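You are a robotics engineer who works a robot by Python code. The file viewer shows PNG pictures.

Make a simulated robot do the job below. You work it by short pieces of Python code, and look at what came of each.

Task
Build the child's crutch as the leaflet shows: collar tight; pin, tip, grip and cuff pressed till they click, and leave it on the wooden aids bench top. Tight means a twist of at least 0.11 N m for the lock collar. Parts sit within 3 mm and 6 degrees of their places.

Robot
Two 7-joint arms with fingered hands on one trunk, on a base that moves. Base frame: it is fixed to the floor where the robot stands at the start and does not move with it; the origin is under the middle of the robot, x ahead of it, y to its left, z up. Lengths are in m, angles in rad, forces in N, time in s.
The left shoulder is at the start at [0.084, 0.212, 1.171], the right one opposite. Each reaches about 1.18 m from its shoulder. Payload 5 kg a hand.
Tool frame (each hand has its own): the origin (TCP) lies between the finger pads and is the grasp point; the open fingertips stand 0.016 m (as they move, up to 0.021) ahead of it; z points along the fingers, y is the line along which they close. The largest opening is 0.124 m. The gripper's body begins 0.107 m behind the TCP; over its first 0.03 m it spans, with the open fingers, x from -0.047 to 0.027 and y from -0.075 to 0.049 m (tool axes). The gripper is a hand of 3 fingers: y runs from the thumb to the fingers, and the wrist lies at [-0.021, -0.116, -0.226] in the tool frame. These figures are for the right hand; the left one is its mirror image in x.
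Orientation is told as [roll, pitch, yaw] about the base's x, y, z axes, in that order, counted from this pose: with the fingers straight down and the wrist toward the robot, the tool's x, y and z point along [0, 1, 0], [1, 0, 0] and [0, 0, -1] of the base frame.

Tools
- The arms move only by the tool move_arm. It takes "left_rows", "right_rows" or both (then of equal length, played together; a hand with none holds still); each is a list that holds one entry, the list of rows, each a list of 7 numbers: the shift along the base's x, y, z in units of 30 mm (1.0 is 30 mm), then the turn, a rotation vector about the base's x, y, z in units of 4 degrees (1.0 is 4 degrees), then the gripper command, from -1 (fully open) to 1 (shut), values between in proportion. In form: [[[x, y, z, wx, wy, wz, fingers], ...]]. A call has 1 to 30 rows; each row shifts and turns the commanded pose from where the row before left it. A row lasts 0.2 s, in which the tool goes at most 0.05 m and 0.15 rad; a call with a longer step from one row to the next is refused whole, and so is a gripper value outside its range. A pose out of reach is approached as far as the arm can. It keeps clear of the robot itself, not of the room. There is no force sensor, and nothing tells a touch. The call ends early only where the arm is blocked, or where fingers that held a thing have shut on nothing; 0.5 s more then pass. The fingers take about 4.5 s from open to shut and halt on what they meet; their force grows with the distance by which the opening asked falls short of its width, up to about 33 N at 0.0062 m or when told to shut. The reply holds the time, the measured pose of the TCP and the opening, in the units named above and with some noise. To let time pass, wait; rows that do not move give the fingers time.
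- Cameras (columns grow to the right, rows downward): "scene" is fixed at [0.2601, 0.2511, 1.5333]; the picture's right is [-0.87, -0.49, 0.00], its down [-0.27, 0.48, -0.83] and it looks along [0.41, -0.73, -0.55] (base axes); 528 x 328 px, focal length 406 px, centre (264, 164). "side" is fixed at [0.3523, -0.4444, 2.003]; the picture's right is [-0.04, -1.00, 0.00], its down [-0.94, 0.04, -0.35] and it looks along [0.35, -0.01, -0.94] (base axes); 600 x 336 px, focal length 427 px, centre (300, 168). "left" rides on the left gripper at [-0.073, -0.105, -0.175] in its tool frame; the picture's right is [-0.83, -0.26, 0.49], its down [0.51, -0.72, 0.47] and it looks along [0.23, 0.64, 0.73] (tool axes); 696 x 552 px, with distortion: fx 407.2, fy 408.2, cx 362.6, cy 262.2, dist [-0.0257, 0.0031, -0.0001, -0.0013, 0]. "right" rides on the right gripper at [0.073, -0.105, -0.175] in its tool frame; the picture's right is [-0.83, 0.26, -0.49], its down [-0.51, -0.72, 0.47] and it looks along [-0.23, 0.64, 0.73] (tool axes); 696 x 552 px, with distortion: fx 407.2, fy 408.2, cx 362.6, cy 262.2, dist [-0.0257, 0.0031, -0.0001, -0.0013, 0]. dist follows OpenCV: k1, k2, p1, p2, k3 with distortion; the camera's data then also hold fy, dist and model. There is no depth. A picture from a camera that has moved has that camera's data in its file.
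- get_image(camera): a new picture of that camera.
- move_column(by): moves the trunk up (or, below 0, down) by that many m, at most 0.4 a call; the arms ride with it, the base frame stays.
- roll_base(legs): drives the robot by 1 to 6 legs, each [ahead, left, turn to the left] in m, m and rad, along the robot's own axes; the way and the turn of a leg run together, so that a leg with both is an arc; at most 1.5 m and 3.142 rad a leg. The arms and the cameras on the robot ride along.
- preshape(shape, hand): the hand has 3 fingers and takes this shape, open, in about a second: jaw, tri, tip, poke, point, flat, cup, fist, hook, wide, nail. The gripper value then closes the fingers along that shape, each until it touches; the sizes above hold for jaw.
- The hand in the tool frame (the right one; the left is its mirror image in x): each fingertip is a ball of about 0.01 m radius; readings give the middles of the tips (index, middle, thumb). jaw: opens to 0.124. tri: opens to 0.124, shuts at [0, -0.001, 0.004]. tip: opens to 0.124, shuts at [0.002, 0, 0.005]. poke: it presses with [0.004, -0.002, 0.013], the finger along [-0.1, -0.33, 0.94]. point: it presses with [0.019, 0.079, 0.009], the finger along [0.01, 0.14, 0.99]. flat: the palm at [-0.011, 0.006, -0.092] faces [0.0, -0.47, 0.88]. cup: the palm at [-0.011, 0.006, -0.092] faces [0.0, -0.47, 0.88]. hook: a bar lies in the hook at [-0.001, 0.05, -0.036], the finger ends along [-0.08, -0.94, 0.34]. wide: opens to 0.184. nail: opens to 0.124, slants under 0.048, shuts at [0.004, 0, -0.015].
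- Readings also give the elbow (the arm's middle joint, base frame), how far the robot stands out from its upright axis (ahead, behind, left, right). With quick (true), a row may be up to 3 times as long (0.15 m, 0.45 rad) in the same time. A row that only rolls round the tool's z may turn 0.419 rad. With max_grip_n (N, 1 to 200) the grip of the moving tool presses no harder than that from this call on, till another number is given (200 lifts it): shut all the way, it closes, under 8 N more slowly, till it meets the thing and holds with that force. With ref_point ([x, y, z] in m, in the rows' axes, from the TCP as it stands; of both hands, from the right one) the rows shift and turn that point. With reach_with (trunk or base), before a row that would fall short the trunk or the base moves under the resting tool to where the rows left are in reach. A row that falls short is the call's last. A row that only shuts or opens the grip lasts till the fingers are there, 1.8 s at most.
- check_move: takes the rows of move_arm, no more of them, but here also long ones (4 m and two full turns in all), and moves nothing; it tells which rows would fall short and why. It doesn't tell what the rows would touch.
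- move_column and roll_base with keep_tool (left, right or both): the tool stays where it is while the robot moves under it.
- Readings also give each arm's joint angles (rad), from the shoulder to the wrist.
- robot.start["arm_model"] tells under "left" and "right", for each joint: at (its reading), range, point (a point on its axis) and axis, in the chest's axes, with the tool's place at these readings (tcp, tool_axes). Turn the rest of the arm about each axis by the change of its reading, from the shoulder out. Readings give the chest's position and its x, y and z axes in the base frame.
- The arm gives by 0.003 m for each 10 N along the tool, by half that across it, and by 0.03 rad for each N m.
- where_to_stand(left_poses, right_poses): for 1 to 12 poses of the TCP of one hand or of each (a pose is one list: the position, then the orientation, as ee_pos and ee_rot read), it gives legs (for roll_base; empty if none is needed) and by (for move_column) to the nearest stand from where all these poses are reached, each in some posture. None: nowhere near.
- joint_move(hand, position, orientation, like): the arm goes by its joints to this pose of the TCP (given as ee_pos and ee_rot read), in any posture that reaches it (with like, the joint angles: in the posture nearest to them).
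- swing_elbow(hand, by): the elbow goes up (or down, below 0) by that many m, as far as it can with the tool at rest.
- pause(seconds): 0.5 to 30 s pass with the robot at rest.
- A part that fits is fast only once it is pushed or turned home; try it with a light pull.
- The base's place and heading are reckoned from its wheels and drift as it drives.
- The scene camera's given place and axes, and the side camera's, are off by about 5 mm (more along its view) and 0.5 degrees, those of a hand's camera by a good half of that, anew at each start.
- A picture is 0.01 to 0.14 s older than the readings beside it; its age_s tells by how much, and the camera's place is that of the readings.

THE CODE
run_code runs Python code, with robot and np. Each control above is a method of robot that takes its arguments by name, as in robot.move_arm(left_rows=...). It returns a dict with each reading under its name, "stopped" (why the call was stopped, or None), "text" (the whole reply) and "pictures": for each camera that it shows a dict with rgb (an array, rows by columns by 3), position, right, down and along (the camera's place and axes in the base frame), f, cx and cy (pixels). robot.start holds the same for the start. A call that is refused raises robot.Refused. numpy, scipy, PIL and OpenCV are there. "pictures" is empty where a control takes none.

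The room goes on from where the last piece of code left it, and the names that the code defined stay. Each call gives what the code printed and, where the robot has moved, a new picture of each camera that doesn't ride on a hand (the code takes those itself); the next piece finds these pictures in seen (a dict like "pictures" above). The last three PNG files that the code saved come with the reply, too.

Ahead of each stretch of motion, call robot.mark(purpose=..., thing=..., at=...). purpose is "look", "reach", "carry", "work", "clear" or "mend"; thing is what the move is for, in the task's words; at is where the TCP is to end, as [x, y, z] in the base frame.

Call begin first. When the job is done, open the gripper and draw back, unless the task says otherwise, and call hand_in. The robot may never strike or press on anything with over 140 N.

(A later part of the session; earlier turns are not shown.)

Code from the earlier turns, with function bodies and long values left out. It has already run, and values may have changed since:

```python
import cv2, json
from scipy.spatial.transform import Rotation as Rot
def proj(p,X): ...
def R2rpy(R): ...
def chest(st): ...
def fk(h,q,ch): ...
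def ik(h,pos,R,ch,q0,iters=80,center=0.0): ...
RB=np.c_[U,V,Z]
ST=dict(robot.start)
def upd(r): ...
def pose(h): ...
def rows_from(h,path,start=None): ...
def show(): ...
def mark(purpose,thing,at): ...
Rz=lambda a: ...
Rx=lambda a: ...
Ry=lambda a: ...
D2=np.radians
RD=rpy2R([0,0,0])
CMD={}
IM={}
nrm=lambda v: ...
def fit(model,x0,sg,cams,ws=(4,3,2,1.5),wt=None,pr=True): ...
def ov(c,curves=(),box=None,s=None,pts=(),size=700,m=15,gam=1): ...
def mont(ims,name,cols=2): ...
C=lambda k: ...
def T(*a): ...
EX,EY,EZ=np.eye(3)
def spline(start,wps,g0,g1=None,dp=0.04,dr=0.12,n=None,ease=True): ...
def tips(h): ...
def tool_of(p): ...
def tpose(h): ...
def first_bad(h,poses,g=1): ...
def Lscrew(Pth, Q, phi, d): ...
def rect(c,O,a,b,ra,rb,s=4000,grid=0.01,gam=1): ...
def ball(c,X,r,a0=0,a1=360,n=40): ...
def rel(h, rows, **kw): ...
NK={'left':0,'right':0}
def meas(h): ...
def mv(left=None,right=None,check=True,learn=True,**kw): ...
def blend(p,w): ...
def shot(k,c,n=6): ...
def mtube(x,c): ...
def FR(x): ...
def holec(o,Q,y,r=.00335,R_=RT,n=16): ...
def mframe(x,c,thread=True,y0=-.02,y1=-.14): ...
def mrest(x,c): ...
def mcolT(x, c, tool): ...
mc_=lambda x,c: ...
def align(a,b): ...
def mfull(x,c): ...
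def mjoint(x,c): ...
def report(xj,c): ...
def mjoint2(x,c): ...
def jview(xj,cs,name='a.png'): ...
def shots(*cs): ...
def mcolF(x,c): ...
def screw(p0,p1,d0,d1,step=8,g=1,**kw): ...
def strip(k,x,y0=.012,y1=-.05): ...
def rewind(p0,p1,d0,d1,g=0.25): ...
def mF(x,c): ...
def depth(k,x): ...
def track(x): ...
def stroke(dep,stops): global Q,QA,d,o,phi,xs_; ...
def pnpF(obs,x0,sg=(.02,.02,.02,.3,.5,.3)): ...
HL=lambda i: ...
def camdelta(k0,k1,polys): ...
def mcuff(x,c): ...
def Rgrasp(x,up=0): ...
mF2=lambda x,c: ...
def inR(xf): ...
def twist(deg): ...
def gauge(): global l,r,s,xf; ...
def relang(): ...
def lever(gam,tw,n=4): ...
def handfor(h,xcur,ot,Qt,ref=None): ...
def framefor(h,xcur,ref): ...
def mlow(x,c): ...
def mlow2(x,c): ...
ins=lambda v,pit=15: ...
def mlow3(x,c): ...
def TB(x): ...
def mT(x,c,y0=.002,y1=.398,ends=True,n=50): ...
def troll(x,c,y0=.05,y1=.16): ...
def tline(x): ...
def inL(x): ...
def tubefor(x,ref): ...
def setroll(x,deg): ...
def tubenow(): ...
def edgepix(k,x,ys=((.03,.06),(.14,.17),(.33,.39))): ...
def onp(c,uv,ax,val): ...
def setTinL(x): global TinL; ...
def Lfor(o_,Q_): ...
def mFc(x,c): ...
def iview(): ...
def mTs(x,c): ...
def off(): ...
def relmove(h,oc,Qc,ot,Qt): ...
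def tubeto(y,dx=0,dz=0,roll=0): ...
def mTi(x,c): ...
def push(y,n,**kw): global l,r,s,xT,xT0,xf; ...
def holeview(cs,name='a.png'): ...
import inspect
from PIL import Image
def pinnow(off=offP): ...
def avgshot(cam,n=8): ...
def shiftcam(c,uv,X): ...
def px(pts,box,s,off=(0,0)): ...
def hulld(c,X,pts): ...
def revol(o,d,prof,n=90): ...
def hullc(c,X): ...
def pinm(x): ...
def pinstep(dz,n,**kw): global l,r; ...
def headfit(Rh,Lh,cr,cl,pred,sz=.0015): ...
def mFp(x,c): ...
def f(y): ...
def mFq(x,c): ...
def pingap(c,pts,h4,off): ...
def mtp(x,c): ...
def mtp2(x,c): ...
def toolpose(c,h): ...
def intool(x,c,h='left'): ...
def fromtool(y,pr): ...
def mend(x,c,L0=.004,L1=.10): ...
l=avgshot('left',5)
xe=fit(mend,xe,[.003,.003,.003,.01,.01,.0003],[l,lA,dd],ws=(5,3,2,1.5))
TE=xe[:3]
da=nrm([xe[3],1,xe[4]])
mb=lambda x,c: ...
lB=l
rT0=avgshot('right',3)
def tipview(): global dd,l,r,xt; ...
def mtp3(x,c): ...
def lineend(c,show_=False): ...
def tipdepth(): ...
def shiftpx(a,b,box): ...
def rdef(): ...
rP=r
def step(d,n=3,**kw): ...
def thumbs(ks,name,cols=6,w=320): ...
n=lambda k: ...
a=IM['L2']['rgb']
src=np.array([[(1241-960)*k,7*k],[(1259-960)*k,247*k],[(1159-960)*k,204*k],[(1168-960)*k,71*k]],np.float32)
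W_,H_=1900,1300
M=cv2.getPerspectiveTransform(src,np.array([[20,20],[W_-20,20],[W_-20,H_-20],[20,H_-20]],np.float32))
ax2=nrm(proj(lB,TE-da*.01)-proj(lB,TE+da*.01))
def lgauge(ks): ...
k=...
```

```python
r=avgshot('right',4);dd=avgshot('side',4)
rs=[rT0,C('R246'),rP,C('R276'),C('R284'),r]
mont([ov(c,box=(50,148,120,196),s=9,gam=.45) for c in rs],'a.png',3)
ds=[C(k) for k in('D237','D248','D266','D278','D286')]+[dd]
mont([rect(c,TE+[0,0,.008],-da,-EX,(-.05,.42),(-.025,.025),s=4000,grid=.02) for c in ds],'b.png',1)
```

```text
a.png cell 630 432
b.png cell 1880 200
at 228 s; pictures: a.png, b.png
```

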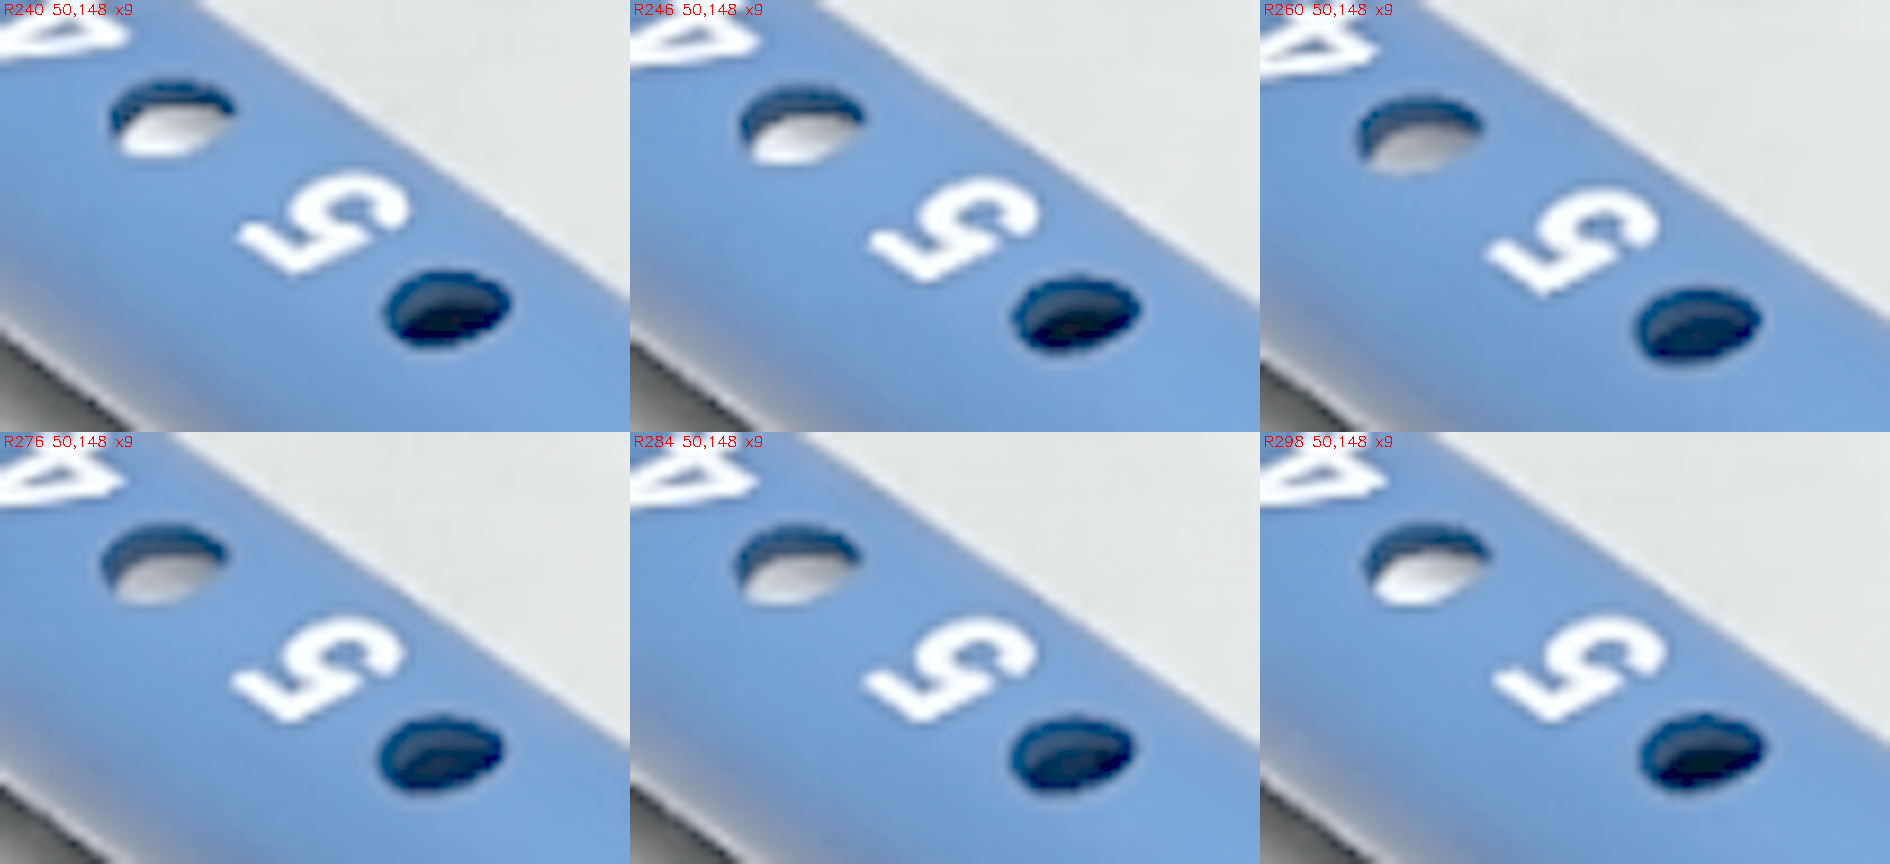

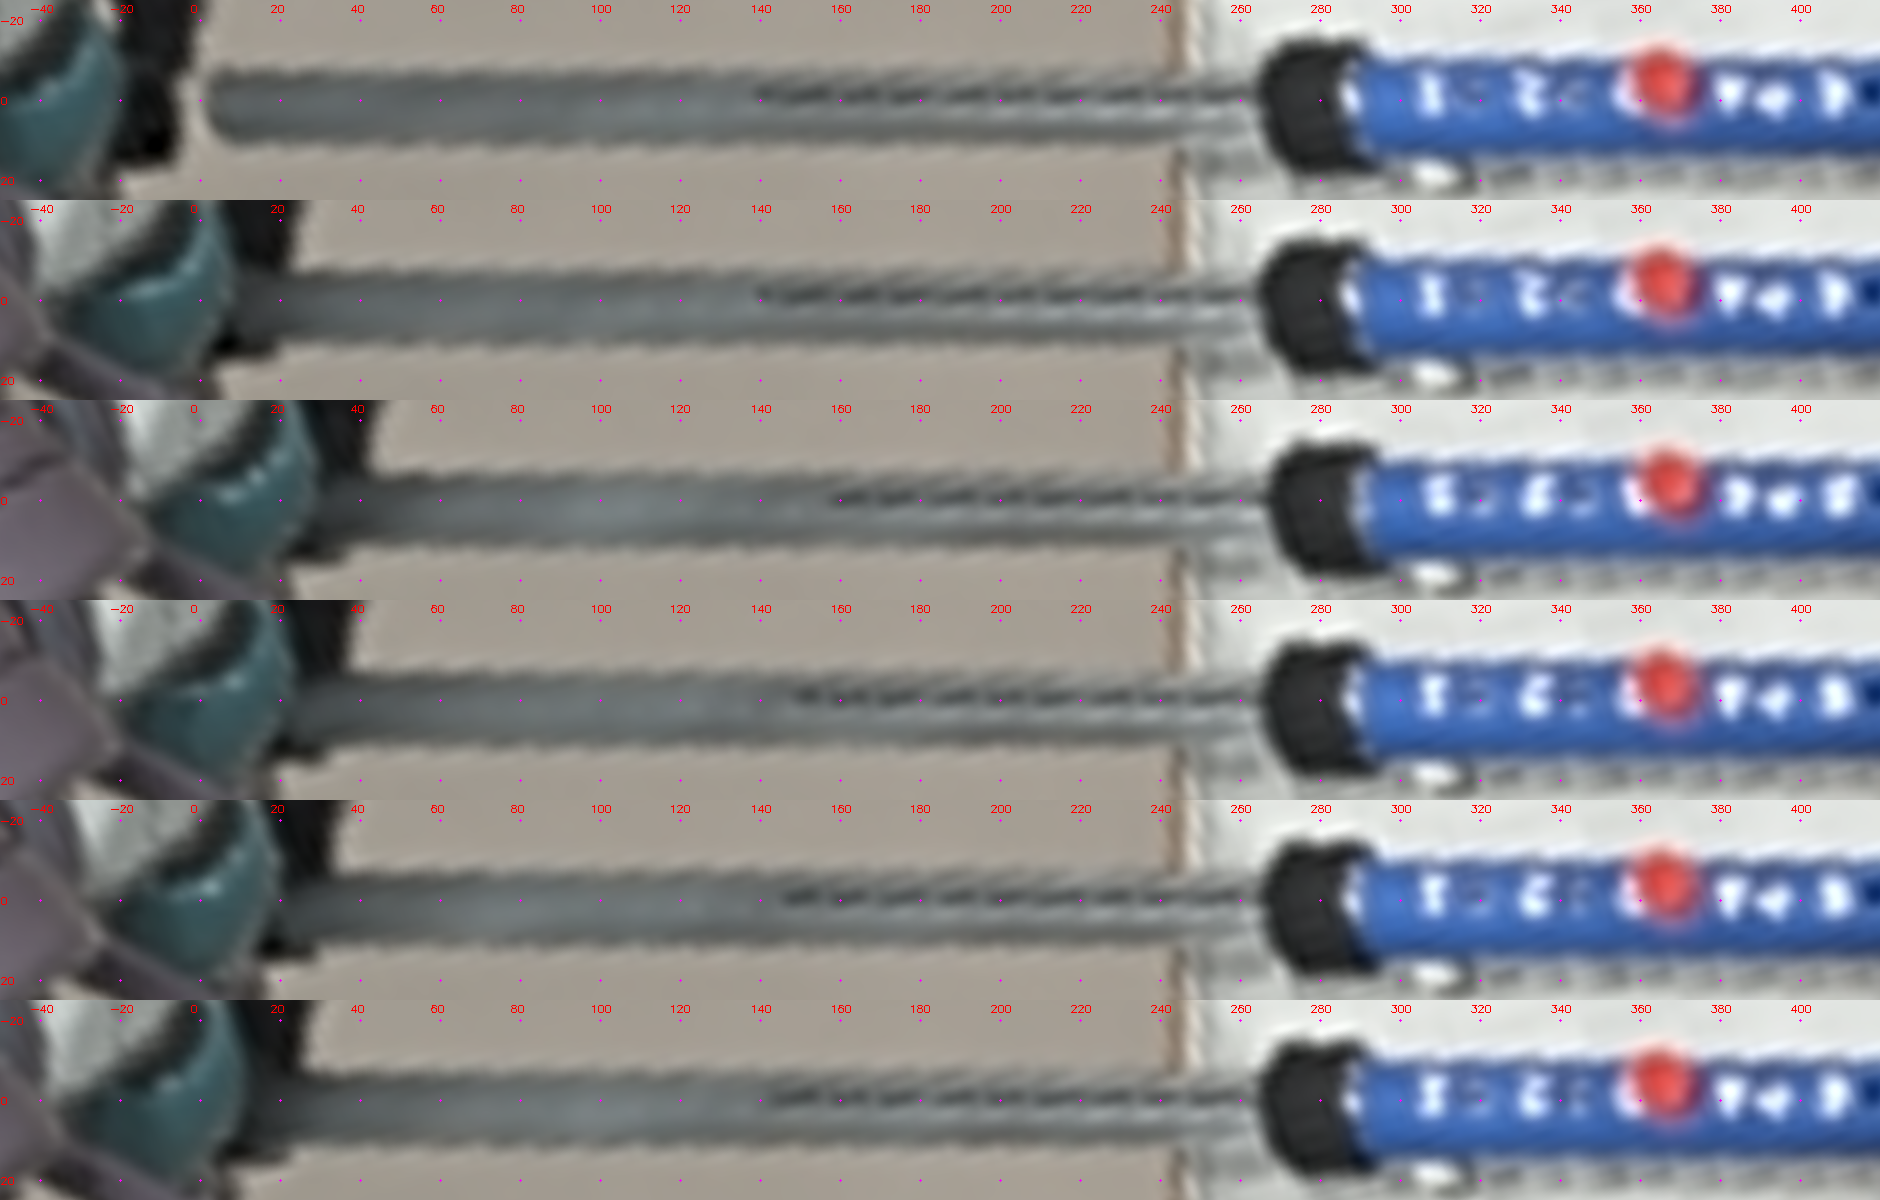

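```python
step(.0045);lgauge([l['key']])
print('line px',[shiftpx(C('L290'),C(k),(544,92,566,112)).round(1) for k in ('L244','L252','L274','L282',l['key'])])
```

```text
left err mm [-0.  -0.3  0.4] deg [-0.03  0.07  0.26] w 0.0222 [[-0.008, 0.0192, 0.0051], [0.0166, 0.0218, 0.005], [-0.0005, -0.0245, 0.0049]]
fit [ 0.8103  0.3348  0.8747 -0.0201 -0.9998  0.0057] sd(e-3) [ 0.33  0.53  0.55 17.4   1.   19.11] n 27 med 0.35
slip [ 0.0004 -0.0002  0.0006] depth (fixed tube) 0.005994236788400049
b.png cell 940 750
line end (array([0.808 , 0.2017, 0.8759]), np.float64(-3.0000000000000004)) depth 0.005902276693560415
right defl (array([ 0.13, -0.13,  0.66,  0.07,  1.73, -1.14]), np.float32(0.98))
L306 thumb [ 1.18 -1.32] 1.77 index [-0.79  0.93] -1.22
line px [array([ 5.1, -7. ]), array([-2.8,  2.8]), array([-1.3,  1.7]), array([-0.7,  0.8]), array([ 6.1, -9.2])]
at 229 s; pictures: scene, side, b.png
```

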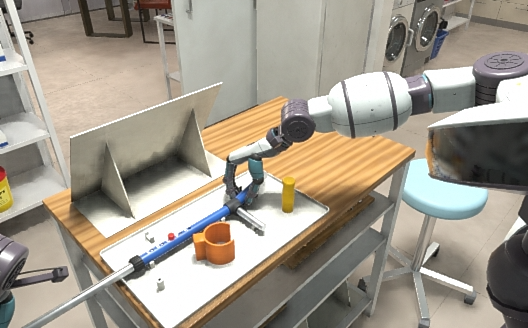

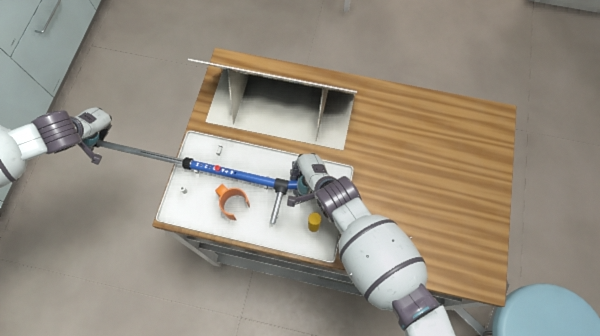

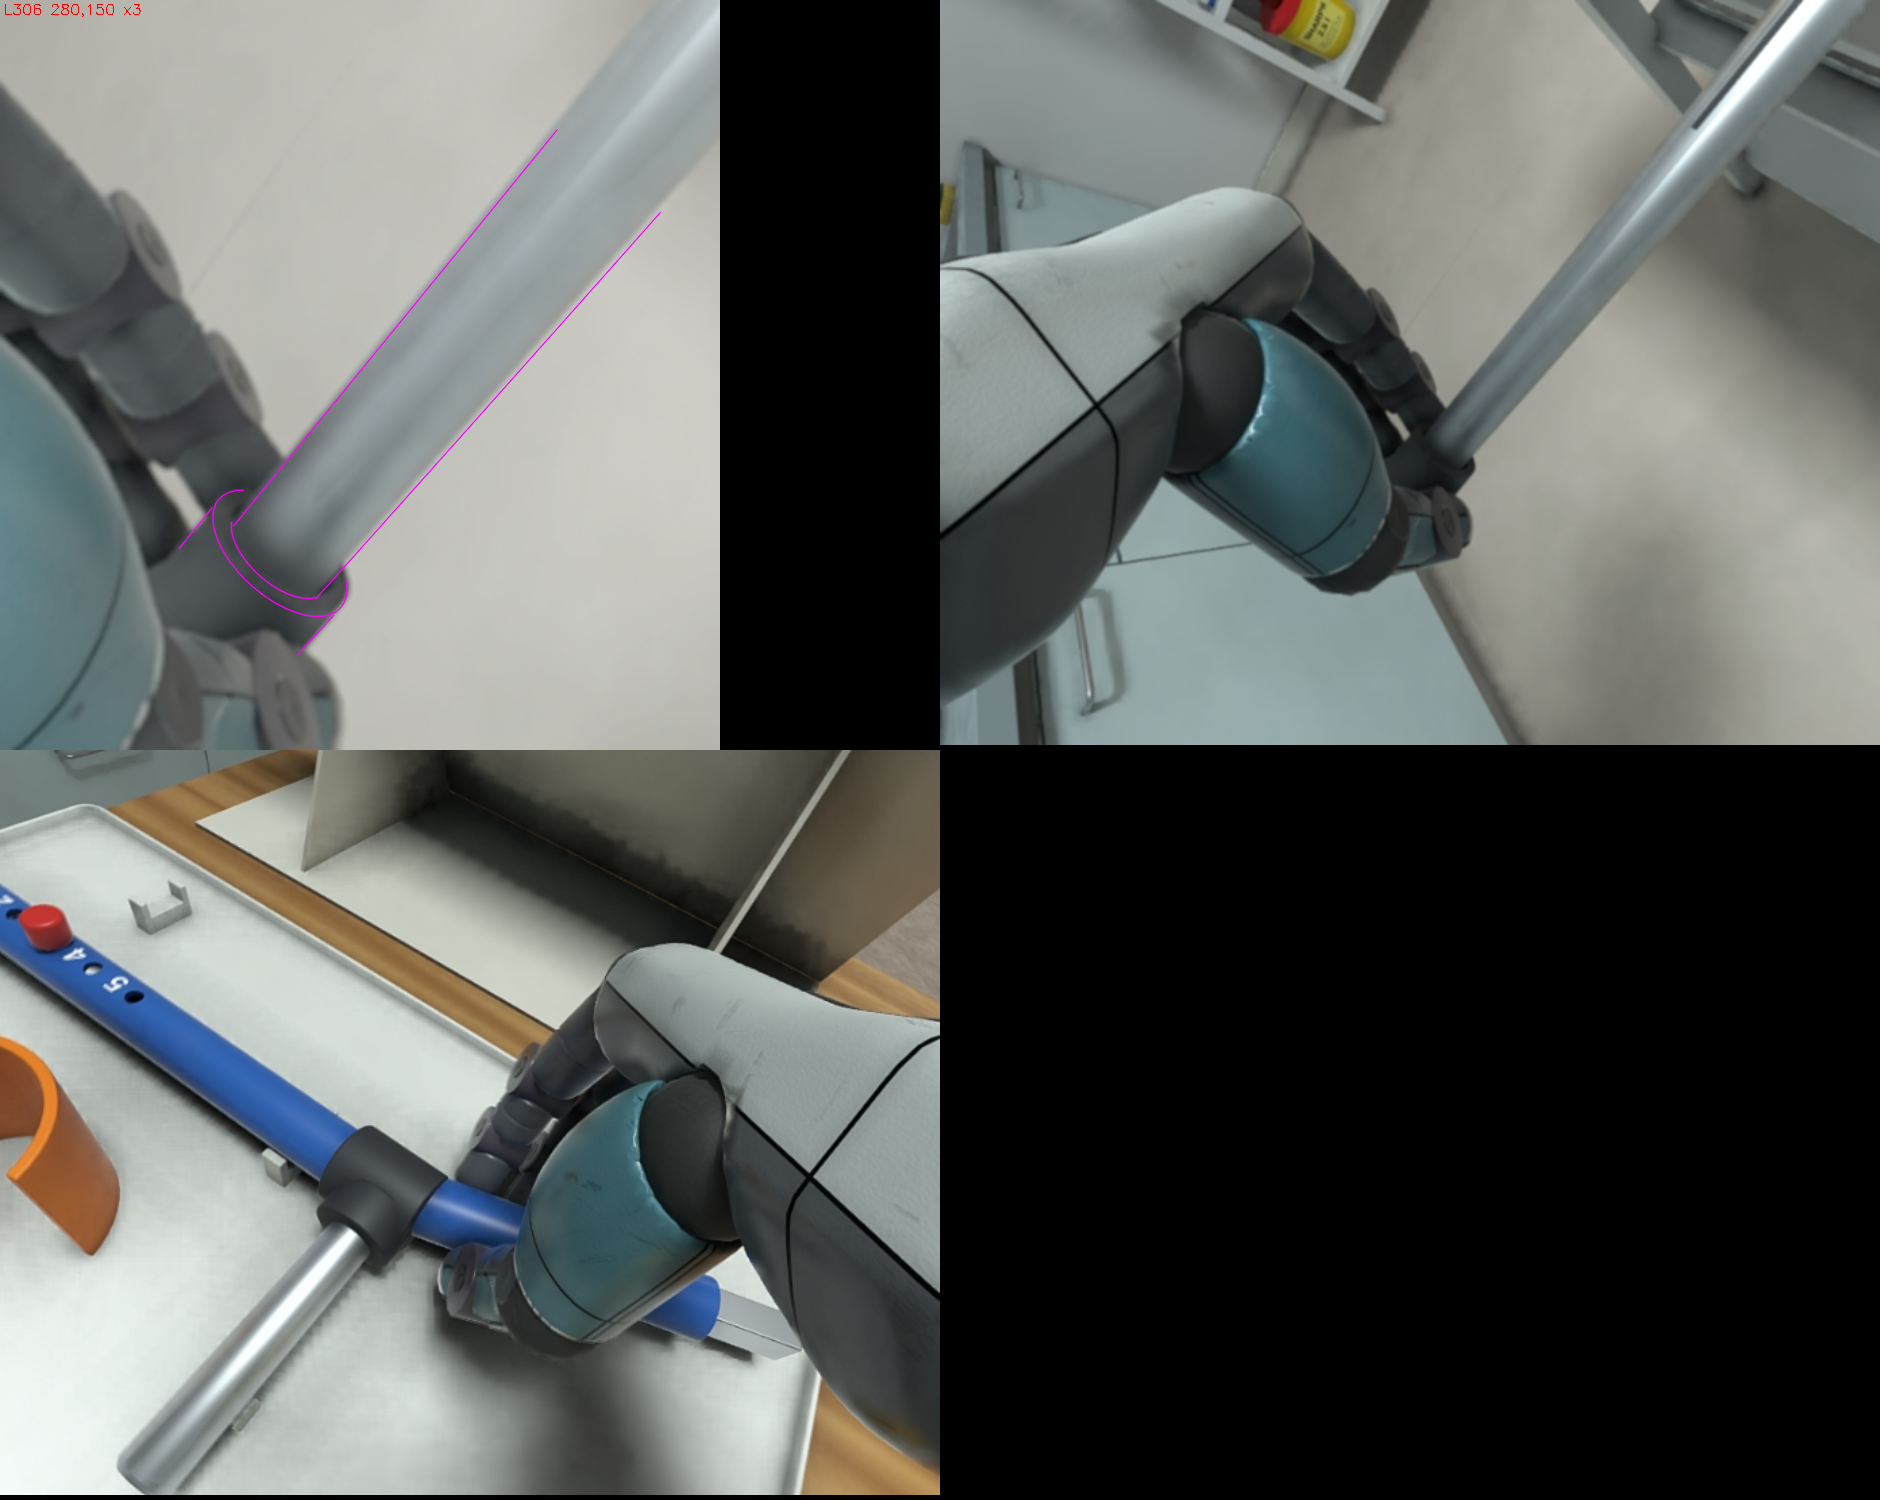

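```python
RL2=Ry(D2(17))@Rz(D2(-1))@Rx(D2(15))@RD
cl=TE-da*(TE[1]-.133);cl[2]=.8762;plw=cl-RL2@np.array([0,-.0005,.0028]);print(cl,plw)
p,R=CMD['right']
wp=[(p-R[:,2]*.035+[0,0,.005],R),(np.array([.812,-.15,.96]),Rot.from_matrix([R,RL2]).mean([.7,.3]).as_matrix()),(np.array([.82,.06,.955]),RL2),(plw-RL2[:,2]*.035,RL2)]
print(first_bad('right',wp+[(plw,RL2)]))
pl,Rl=CMD['left']
rows=lambda h,ps:[rows_from(h,[(np.array(a),b,1) for a,b in ps])]
print(robot.check_move(right_rows=rows('right',wp+[(plw,RL2)]*2),left_rows=rows('left',[(pl,Rl)]*5+[(pl-da*.04,Rl)]))['text'][:300])
```

```text
[0.8062 0.133  0.8762] [0.8075 0.1323 0.8786]
(2, ' row 3, 4, 5 (row 3: joint 2 at its end (1 is at the shoulder); short by 0.066 m a')
right hand would fall short: row 3, 4, 5, 6 (row 3: joint 2 at its end (1 is at the shoulder); short by 0.066 m and 0.087 rad; another posture of the arm reaches the last pose; with reach_with the robot looks for a place from which the rows are in reach)
left fingertips at the last pose, as now bent
at 229 s; pictures: scene, side
```

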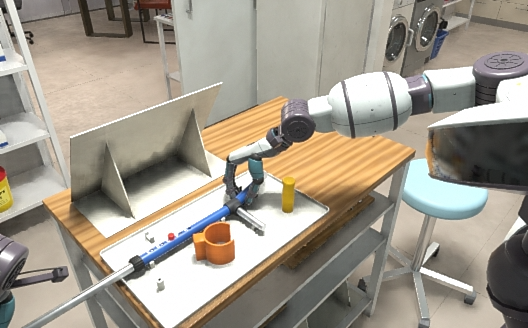

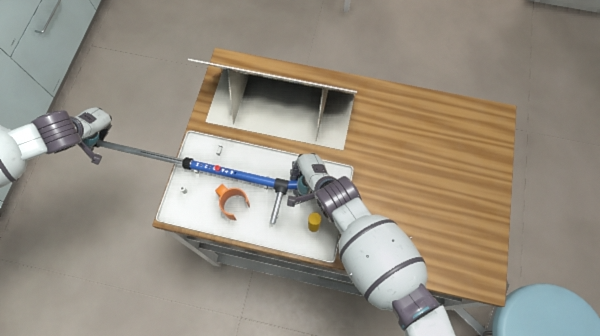

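```python
print([ (j['range'],j['at']) for j in (robot.start['arm_model']['right']['joints'] if 'joints' in robot.start['arm_model']['right'] else [])])
for lean in (10,20,28):
  for pitch in (-40,-25,-10,0,10,20,35):
    RL2=Ry(D2(pitch))@Rz(D2(-1))@Rx(D2(lean))@RD;plw=cl-RL2@np.array([0,-.0005,.0028])
    wp=[(p-R[:,2]*.035+[0,0,.005],R),(np.array([.812,-.15,.96]),Rot.from_matrix([R,RL2]).mean([.7,.3]).as_matrix()),(np.array([.81,.06,.945]),RL2),(plw-RL2[:,2]*.035,RL2)]
    t=robot.check_move(right_rows=rows('right',wp+[(plw,RL2)]*2),left_rows=rows('left',[(pl,Rl)]*5+[(pl-da*.04,Rl)]))['text']
    print(lean,pitch,'OK' if 'every row' in t else t.split('\n')[0][:190])
```

```text
[]
10 -40 right hand would fall short: row 3, 4, 5, 6 (row 3: joint 1, 2 at its end (1 is at the shoulder); short by 0.028 m and 0.07 rad; another posture of the arm reaches the last pose; with reach_
10 -25 right hand would fall short: row 3, 4, 5, 6 (row 3: joint 1, 2 at its end (1 is at the shoulder); short by 0.03 m and 0.052 rad; another posture of the arm reaches the last pose; with reach_
10 -10 right hand would fall short: row 3, 4, 5, 6 (row 3: joint 2 at its end (1 is at the shoulder); short by 0.04 m and 0.052 rad; another posture of the arm reaches the last pose; with reach_wit
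10 0 right hand would fall short: row 3, 4, 5, 6 (row 3: joint 2 at its end (1 is at the shoulder); short by 0.05 m and 0.052 rad; another posture of the arm reaches the last pose; with reach_wit
10 10 right hand would fall short: row 3, 4, 5, 6 (row 3: joint 2 at its end (1 is at the shoulder); short by 0.064 m and 0.07 rad; another posture of the arm reaches the last pose; with reach_wit
10 20 right hand would fall short: row 3, 4, 5, 6 (row 3: joint 2 at its end (1 is at the shoulder); short by 0.08 m and 0.105 rad; another posture of the arm reaches the last pose; with reach_wit
10 35 right hand would fall short: row 3, 4, 5, 6 (row 3: joint 2 at its end (1 is at the shoulder); short by 0.103 m and 0.209 rad; another posture of the arm reaches the last pose; with reach_wi
20 -40 right hand would fall short: row 4, 5, 6 (row 4: joint 1, 2 at its end (1 is at the shoulder); short by 0.079 m and 0.0 rad; another posture of the arm reaches the last pose; with reach_with
20 -25 right hand would fall short: row 4, 5, 6 (row 4: joint 1, 2 at its end (1 is at the shoulder); short by 0.073 m and 0.0 rad; another posture of the arm reaches the last pose; with reach_with
20 -10 right hand would fall short: row 3, 4, 5, 6 (row 3: joint 2 at its end (1 is at the shoulder); short by 0.009 m and 0.017 rad; another posture of the arm reaches the last pose; with reach_wi
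20 0 right hand would fall short: row 3, 4, 5, 6 (row 3: joint 2 at its end (1 is at the shoulder); short by 0.021 m and 0.017 rad; another posture of the arm reaches the last pose; with reach_wi
20 10 right hand would fall short: row 3, 4, 5, 6 (row 3: joint 2 at its end (1 is at the shoulder); short by 0.036 m and 0.035 rad; another posture of the arm reaches the last pose; with reach_wi
20 20 right hand would fall short: row 3, 4, 5, 6 (row 3: joint 2 at its end (1 is at the shoulder); short by 0.054 m and 0.07 rad; another posture of the arm reaches the last pose; with reach_wit
20 35 right hand would fall short: row 3, 4, 5, 6 (row 3: joint 2 at its end (1 is at the shoulder); short by 0.082 m and 0.175 rad; another posture of the arm reaches the last pose; with reach_wi
28 -40 right hand would fall short: row 4, 5, 6 (row 4: joint 1, 2 at its end (1 is at the shoulder); short by 0.048 m and 0.0 rad; another posture of the arm reaches the last pose; with reach_with
28 -25 right hand would fall short: row 4, 5, 6 (row 4: joint 1, 2 at its end (1 is at the shoulder); short by 0.039 m and 0.0 rad; another posture of the arm reaches the last pose; with reach_with
28 -10 right hand would fall short: row 4, 5, 6 (row 4: joint 1, 2 at its end (1 is at the shoulder); short by 0.046 m and 0.0 rad; another posture of the arm reaches the last pose; with reach_with
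28 0 right hand would fall short: row 4, 5, 6 (row 4: joint 2 at its end (1 is at the shoulder); short by 0.058 m and 0.0 rad; another posture of the arm reaches the last pose; with reach_with th
28 10 right hand would fall short: row 3, 4, 5, 6 (row 3: joint 2 at its end (1 is at the shoulder); short by 0.009 m and 0.0 rad; another posture of the arm reaches the last pose; with reach_with
28 20 right hand would fall short: row 3, 4, 5, 6 (row 3: joint 2 at its end (1 is at the shoulder); short by 0.029 m and 0.052 rad; another posture of the arm reaches the last pose; with reach_wi
28 35 right hand would fall short: row 3, 4, 5, 6 (row 3: joint 2 at its end (1 is at the shoulder); short by 0.062 m and 0.14 rad; another posture of the arm reaches the last pose; with reach_wit
at 229 s; pictures: scene, side
```

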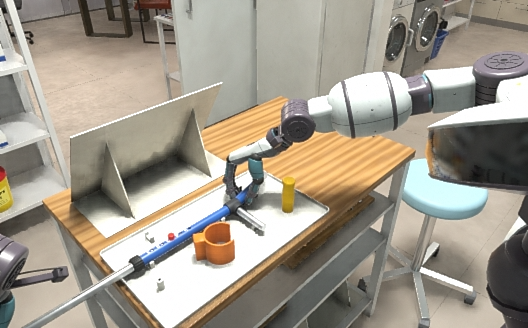

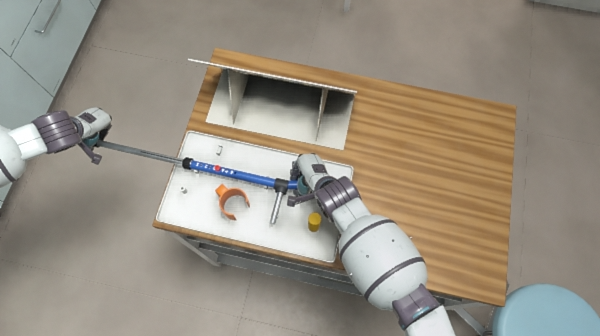

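```python
print(robot.start['arm_model']['right'])
RL2=Ry(D2(15))@Rz(D2(-1))@Rx(D2(15))@RD;plw=cl-RL2@np.array([0,-.0005,.0028])
P6=lambda p,R:[float(x) for x in np.r_[RB@p,R2rpy(RB@R)]]
print(robot.where_to_stand(left_poses=[P6(pl,Rl),P6(pl-da*.04,Rl)],right_poses=[P6(plw,RL2)])['text'])
```

```text
{'at': [0.1967, 1.17688, 1.27235, 2.19737, 1.53467, -1.87972, 0.25936], 'range': [[-1.15192, 2.96706], [-0.40143, 2.56563], [-2.56563, 2.56563], [0.03491, 2.51327], [-2.86234, 2.86234], [-2.00713, 2.00713], [-3.00197, 3.00197]], 'point': [[0.02, -0.128, 0.0], [0.02, -0.2117, 0.0], [0.0308, -0.3443, -0.054], [0.06, -0.6667, -0.147], [0.0717, -0.6667, -0.0016], [0.0867, -0.5934, 0.2892], [0.1379, -0.5934, 0.2693]], 'axis': [[0.0, -1.0, 0.0], [-0.9807, 0.0, -0.1955], [0.075, -0.9234, -0.3764], [-0.9904, -0.1129, 0.0794], [0.0498, 0.2443, 0.9684], [0.0928, -0.9666, 0.239], [0.9322, 0.0, -0.362]], 'slides': [False, False, False, False, False, False, False], 'tcp': [0.3039, -0.572, 0.1585], 'tool_axes': [[0.0, 1.0, 0.0001], [0.8501, -0.0001, 0.5267], [0.5267, 0.0, -0.8501]]}
legs: []
by: 0.0
at 229 s; pictures: scene, side
```

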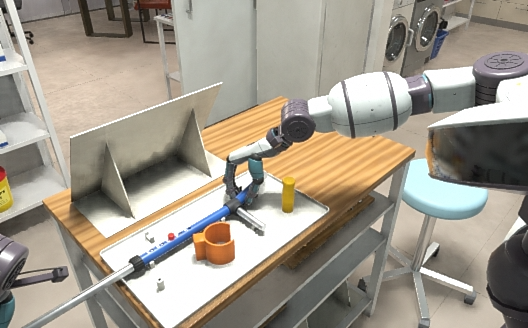

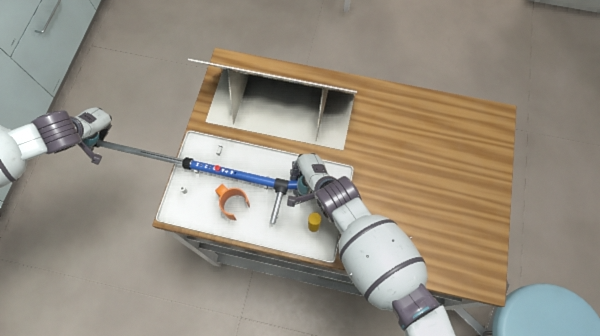

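```python
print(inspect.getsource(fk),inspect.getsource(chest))
def chnow(dv=0,du=0):
    c=chest(ST);return RB.T@c[0]+[du,dv,0],RB.T@c[1]
qr=np.array(ST['right_joint angles']);ql=np.array(ST['left_joint angles'])
print(fk('right',qr,chnow())[0],pose('right')[0])
for dv in (0,.1,.15,.2,.25):
    q,e,mg,pts=ik('right',plw,RL2,chnow(dv),qr,center=.1);q2,e2,mg2,pts2=ik('left',pl,Rl,chnow(dv),ql,center=.1);print(dv,q.round(2),round(e,4),round(mg,2),pts[3].round(2),'|',q2.round(2),round(mg2,2))
qf=qr.copy();qf[0]+=np.pi;qf[1]=np.pi-qf[1];qf[2]-=np.pi
ps=np.array([.80,-.27,1.0]);pe=np.array([.79,.08,1.0])
qa=ik('right',ps,R,chnow(),qr)[0];qb,e,mg,pts=ik('right',pe,RL2,chnow(),qf,center=.1);print(qb,e,mg,pts[3])
print(ik('right',plw,RL2,chnow(),qb,center=.1)[:3])
for s_ in np.linspace(0,1,11):
    P,Rr,pts,_=fk('right',qa+(qb-qa)*s_,chnow());print(round(s_,1),P.round(2),pts[3].round(2))
```

```text
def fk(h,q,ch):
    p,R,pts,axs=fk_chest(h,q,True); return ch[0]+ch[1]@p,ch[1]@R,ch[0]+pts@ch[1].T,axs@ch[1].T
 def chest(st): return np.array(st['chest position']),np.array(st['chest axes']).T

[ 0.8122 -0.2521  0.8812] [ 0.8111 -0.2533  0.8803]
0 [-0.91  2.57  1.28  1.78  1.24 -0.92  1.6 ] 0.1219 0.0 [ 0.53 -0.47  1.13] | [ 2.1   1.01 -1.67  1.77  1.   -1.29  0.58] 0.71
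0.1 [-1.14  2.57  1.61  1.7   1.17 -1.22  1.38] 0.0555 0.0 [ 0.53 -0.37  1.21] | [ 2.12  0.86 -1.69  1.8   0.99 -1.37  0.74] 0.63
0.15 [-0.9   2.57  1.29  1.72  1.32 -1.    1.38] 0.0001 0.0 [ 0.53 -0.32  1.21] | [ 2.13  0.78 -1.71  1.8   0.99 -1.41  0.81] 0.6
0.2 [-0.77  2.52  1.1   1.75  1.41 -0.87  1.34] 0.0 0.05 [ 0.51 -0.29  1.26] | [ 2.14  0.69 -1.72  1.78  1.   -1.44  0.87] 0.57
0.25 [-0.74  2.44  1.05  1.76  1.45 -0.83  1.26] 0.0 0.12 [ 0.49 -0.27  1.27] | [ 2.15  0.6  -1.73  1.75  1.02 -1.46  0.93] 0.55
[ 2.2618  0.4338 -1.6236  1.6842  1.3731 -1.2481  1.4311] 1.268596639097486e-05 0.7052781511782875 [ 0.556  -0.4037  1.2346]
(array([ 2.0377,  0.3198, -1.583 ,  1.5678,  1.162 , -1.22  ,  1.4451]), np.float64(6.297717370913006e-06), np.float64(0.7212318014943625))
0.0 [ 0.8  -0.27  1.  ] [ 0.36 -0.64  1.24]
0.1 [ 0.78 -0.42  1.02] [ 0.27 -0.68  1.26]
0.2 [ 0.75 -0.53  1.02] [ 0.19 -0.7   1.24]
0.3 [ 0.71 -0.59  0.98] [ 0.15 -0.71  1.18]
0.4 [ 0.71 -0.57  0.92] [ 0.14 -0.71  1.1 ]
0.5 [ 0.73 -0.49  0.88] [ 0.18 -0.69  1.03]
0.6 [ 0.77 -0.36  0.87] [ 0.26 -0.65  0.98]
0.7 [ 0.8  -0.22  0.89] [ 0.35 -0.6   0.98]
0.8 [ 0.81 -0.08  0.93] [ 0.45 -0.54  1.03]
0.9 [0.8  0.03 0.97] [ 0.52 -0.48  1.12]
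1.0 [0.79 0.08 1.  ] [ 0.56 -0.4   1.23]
at 229 s; pictures: none, as the robot has not moved
```

```python
p,R=CMD['right']
mark('clear','frame',[.812,-.24,.965])
path=[(p,R,1),(p,R,.42),(p,R,.42)]+spline((p,R),[(p-R[:,2]*.035+[0,0,.005],R),(np.array([.812,-.22,.965]),Rot.from_matrix([R,RL2]).mean([.5,.5]).as_matrix())],.42,.3,dp=.03)
mv(None,path,learn=False,max_grip_n=3)
lQ=avgshot('left',3)
b0=np.array(ST['base']) if 'base' in ST else None
mark('reach','lower tube',plw)
res=upd(robot.roll_base(legs=[[0,0.23,0]],keep_tool='left'));print(res['text'][:300]);show()
print(CMD['left'][0],meas('left')[0])
tipview();tipdepth()
```

```text
right err mm [-0.2  1.2 -0.3] deg [-0.2  -0.15 -0.07] w 0.0431 [[0.0077, 0.0308, 0.0049], [-0.0147, 0.0307, 0.0052], [0.0004, -0.0324, 0.0031]]
Traceback (most recent call last):
  File "code38", line 4, in shots
    cnt[0]+=1;return [shot({'left':'L','right':'R','scene':'S','side':'D'}[c]+str(cnt[0]),c) for c in cs]
                      ~~~~^^^^^^^^^^^^^^^^^^^^^^^^^^^^^^^^^^^^^^^^^^^^^^^^^^^^^^^^^^^^^^^^^^
  File "code26", line 5, in shot
    if c in('left','right'): blend(p,.5)
                             ~~~~~^^^^^^
  File "code25", line 14, in blend
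    h=p['name'];a=p['raw'];b=p['ee'][h];c=vcam(h,a[0]*(1-w)+b[0]*w,Rot.from_rotvec(w*Rot.from_matrix(b[1]@a[1].T).as_rotvec()).as_matrix()@a[1])
                                          ~~~~^^^^^^^^^^^^^^^^^^^^^^^^^^^^^^^^^^^^^^^^^^^^^^^^^^^^^^^^^^^^^^^^^^^^^^^^^^^^^^^^^^^^^^^^^^^^^^^^^^
  File "code4", line 7, in vcam
    p=dict(P[h]);p['position']=pos+R@CAM[h][0];M=CAM[h][1]@R.T;p['right'],p['down'],p['along']=M;return p
           ~^^^
IndexError: only integers, slices (`:`), ellipsis (`...`), numpy.newaxis (`None`) and integer or boolean arrays are valid indices
at 232 s; pictures: scene, side
```

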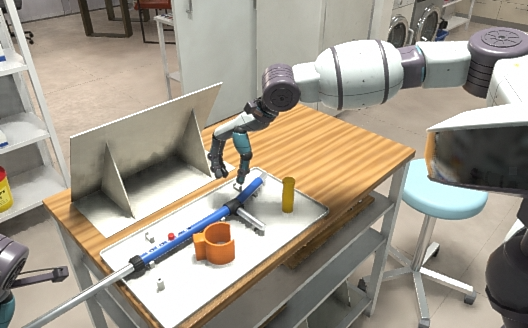

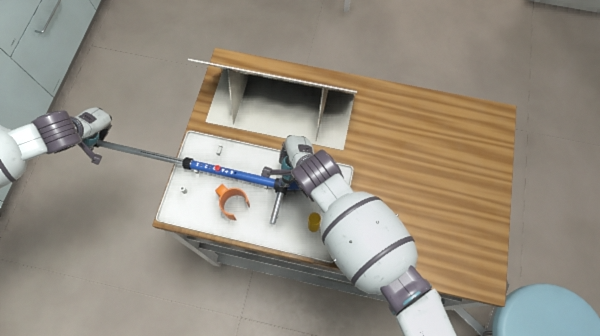

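```python
P={h:{k:v for k,v in IM[k0].items() if k in('f','fy','cx','cy','dist','model','rgb','name')} for h,k0 in(('left','L306'),('right','R298'))}
lQ=avgshot('left',3)
mark('reach','lower tube',plw)
res=upd(robot.roll_base(legs=[[0,0.23,0]],keep_tool='left'));print(res['text'][:300]);show()
print(CMD['left'][0],meas('left')[0])
tipview();tipdepth()
```

```text
t: 236.8
left_ee_pos: [0.875, 0.1273, 0.8763]
left_ee_rot: [0.369, 0.21, -0.39]
left_gripper_width: 0.0222
left_shape: jaw
left_fingertips: [[-0.008, 0.0192, 0.0051], [0.0161, 0.021, 0.0053], [-0.0003, -0.0235, 0.0038]]
left_joint angles: [2.29, 0.607, -1.918, 1.765, 1.098, -1.344, 0.976]
left_elbow
t 236.8 stopped None base [0.0819, 0.196, -0.26] chest [0.1451, 0.179, 1.1844]
left [0.8147 0.3438 0.8763] [21.1 12.  -7.7] w 0.0222 q [2.29, 0.607, -1.918, 1.765, 1.098, -1.344, 0.976] elb [0.5228 0.6618 1.2308]
right [0.8125 0.0082 0.966 ] [16.7  8.5  6.9] w 0.0431 q [-0.705, 2.204, 1.185, 1.784, 1.566, -0.86, 0.857] elb [ 0.409  -0.3728  1.2563]
[0.8142 0.347  0.8767] [0.8148 0.3437 0.8767]
fit [ 0.8112  0.3325  0.8741 -0.0246 -0.9998  0.0001] sd(e-3) [ 0.31  0.47  0.57 14.78  1.   15.83] n 30 med 0.3
slip [0.0006 0.001  0.0006] depth (fixed tube) 0.008269077990783132
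b.png cell 940 750
line end (array([0.8078, 0.1968, 0.876 ]), np.float64(-2.0)) depth 0.0032858049346338736
at 237 s; pictures: scene, side, b.png
```

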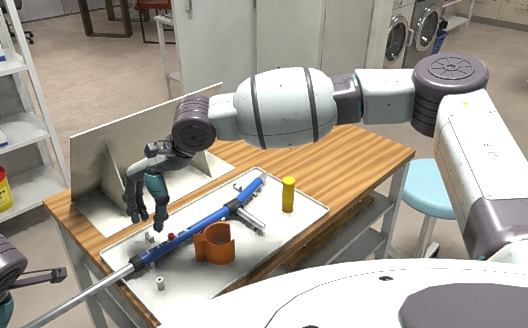

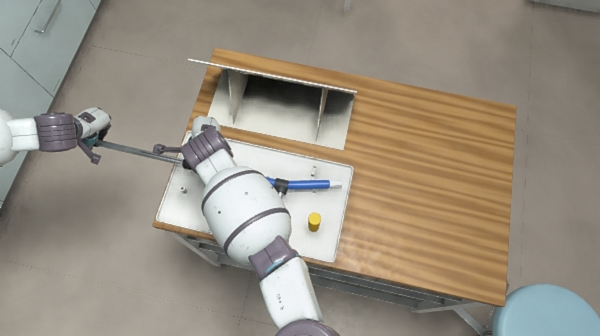

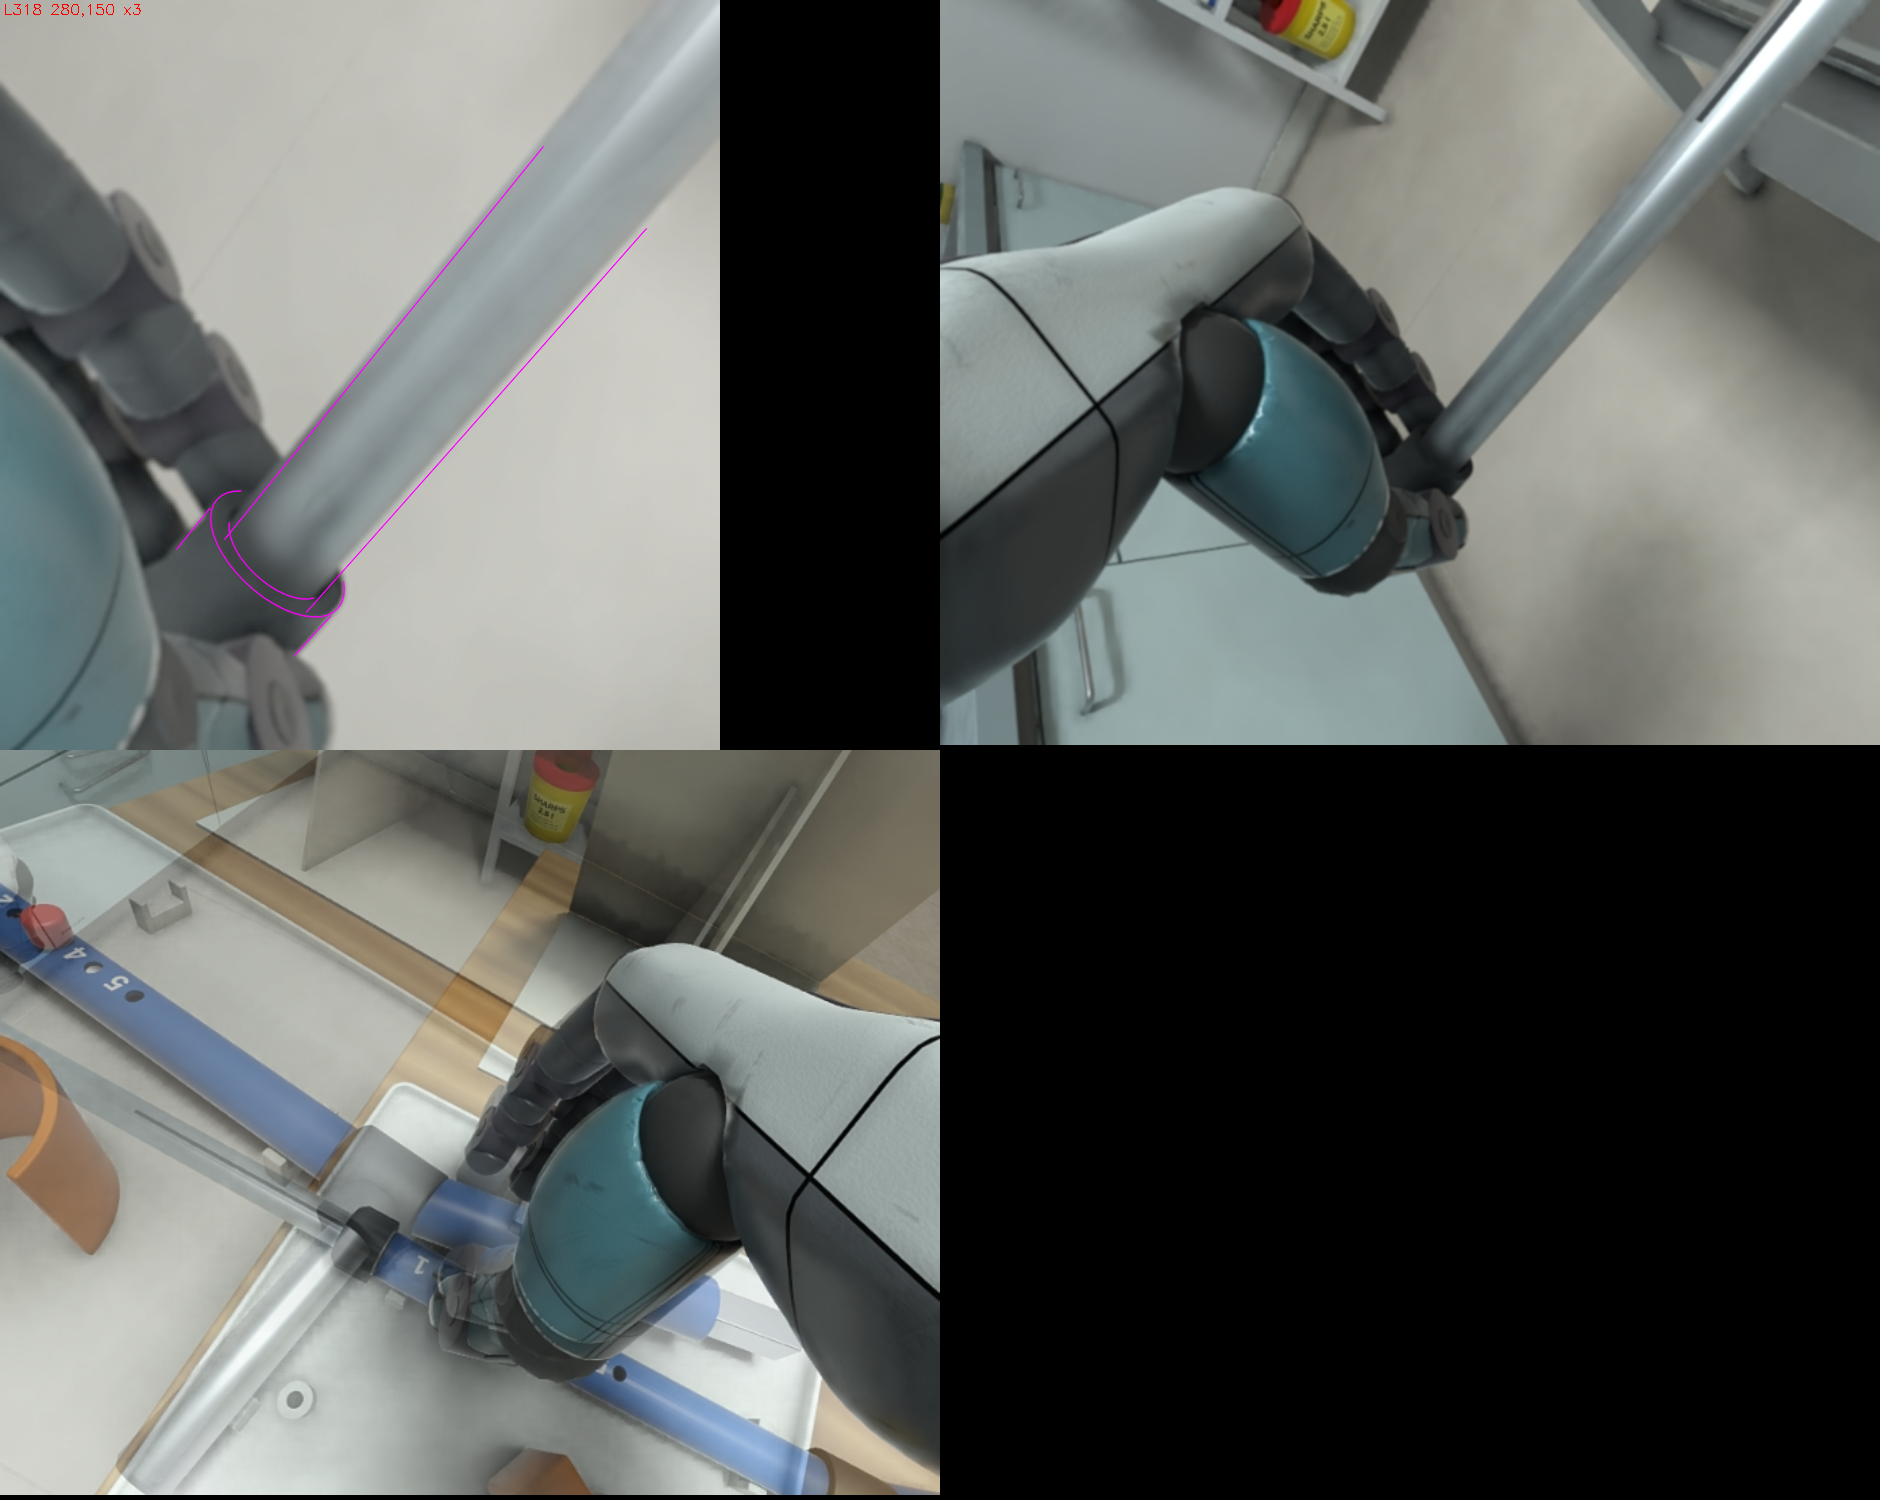

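```python
for h in NK: CMD[h]=meas(h);NK[h]=1
r=avgshot('right',2)
xe[1]-=.0049
mtb=lambda x,c:mend(x,c,.012,.17 if c['name']=='left' else .25)[:2]
xe=fit(mtb,xe,[.004,.00001,.001,.01,.003,.0001],[l,r],ws=(8,5,3,2));TE=xe[:3];da=nrm([xe[3],1,xe[4]])
mont([ov(c,mtb(xe,c),size=950) for c in (l,r)],'a.png')
cl=TE-da*(TE[1]-.130);plw=cl-RL2@np.array([0,-.0005,.0028]);print(cl)
p,R=CMD['right']
mv(None,spline((p,R),[(plw-RL2[:,2]*.045,RL2),(plw-RL2[:,2]*.022,RL2)],.3,.38,dp=.03))
r=avgshot('right',2);l=avgshot('left',2)
mont([ov(c,mtb(xe,c),box=(0,0,696,552),s=1.4,pts=list(tips('right'))) for c in (l,r)],'b.png')
```

```text
fit [ 0.8112  0.3359  0.8745  0.021  -0.0044  0.0094] sd(e-3) [0.29 0.01 0.48 1.48 2.6  0.05] n 109 med 0.12
a.png cell 780 700
[0.8069 0.13   0.8754]
right err mm [-0.2 -1.2 -0.7] deg [-0.07 -0.05  0.08] w 0.0399 [[0.0083, 0.0294, 0.0054], [-0.0154, 0.0288, 0.0052], [0.0001, -0.0297, 0.0032]]
b.png cell 974 773
at 239 s; pictures: scene, side, a.png, b.png
```

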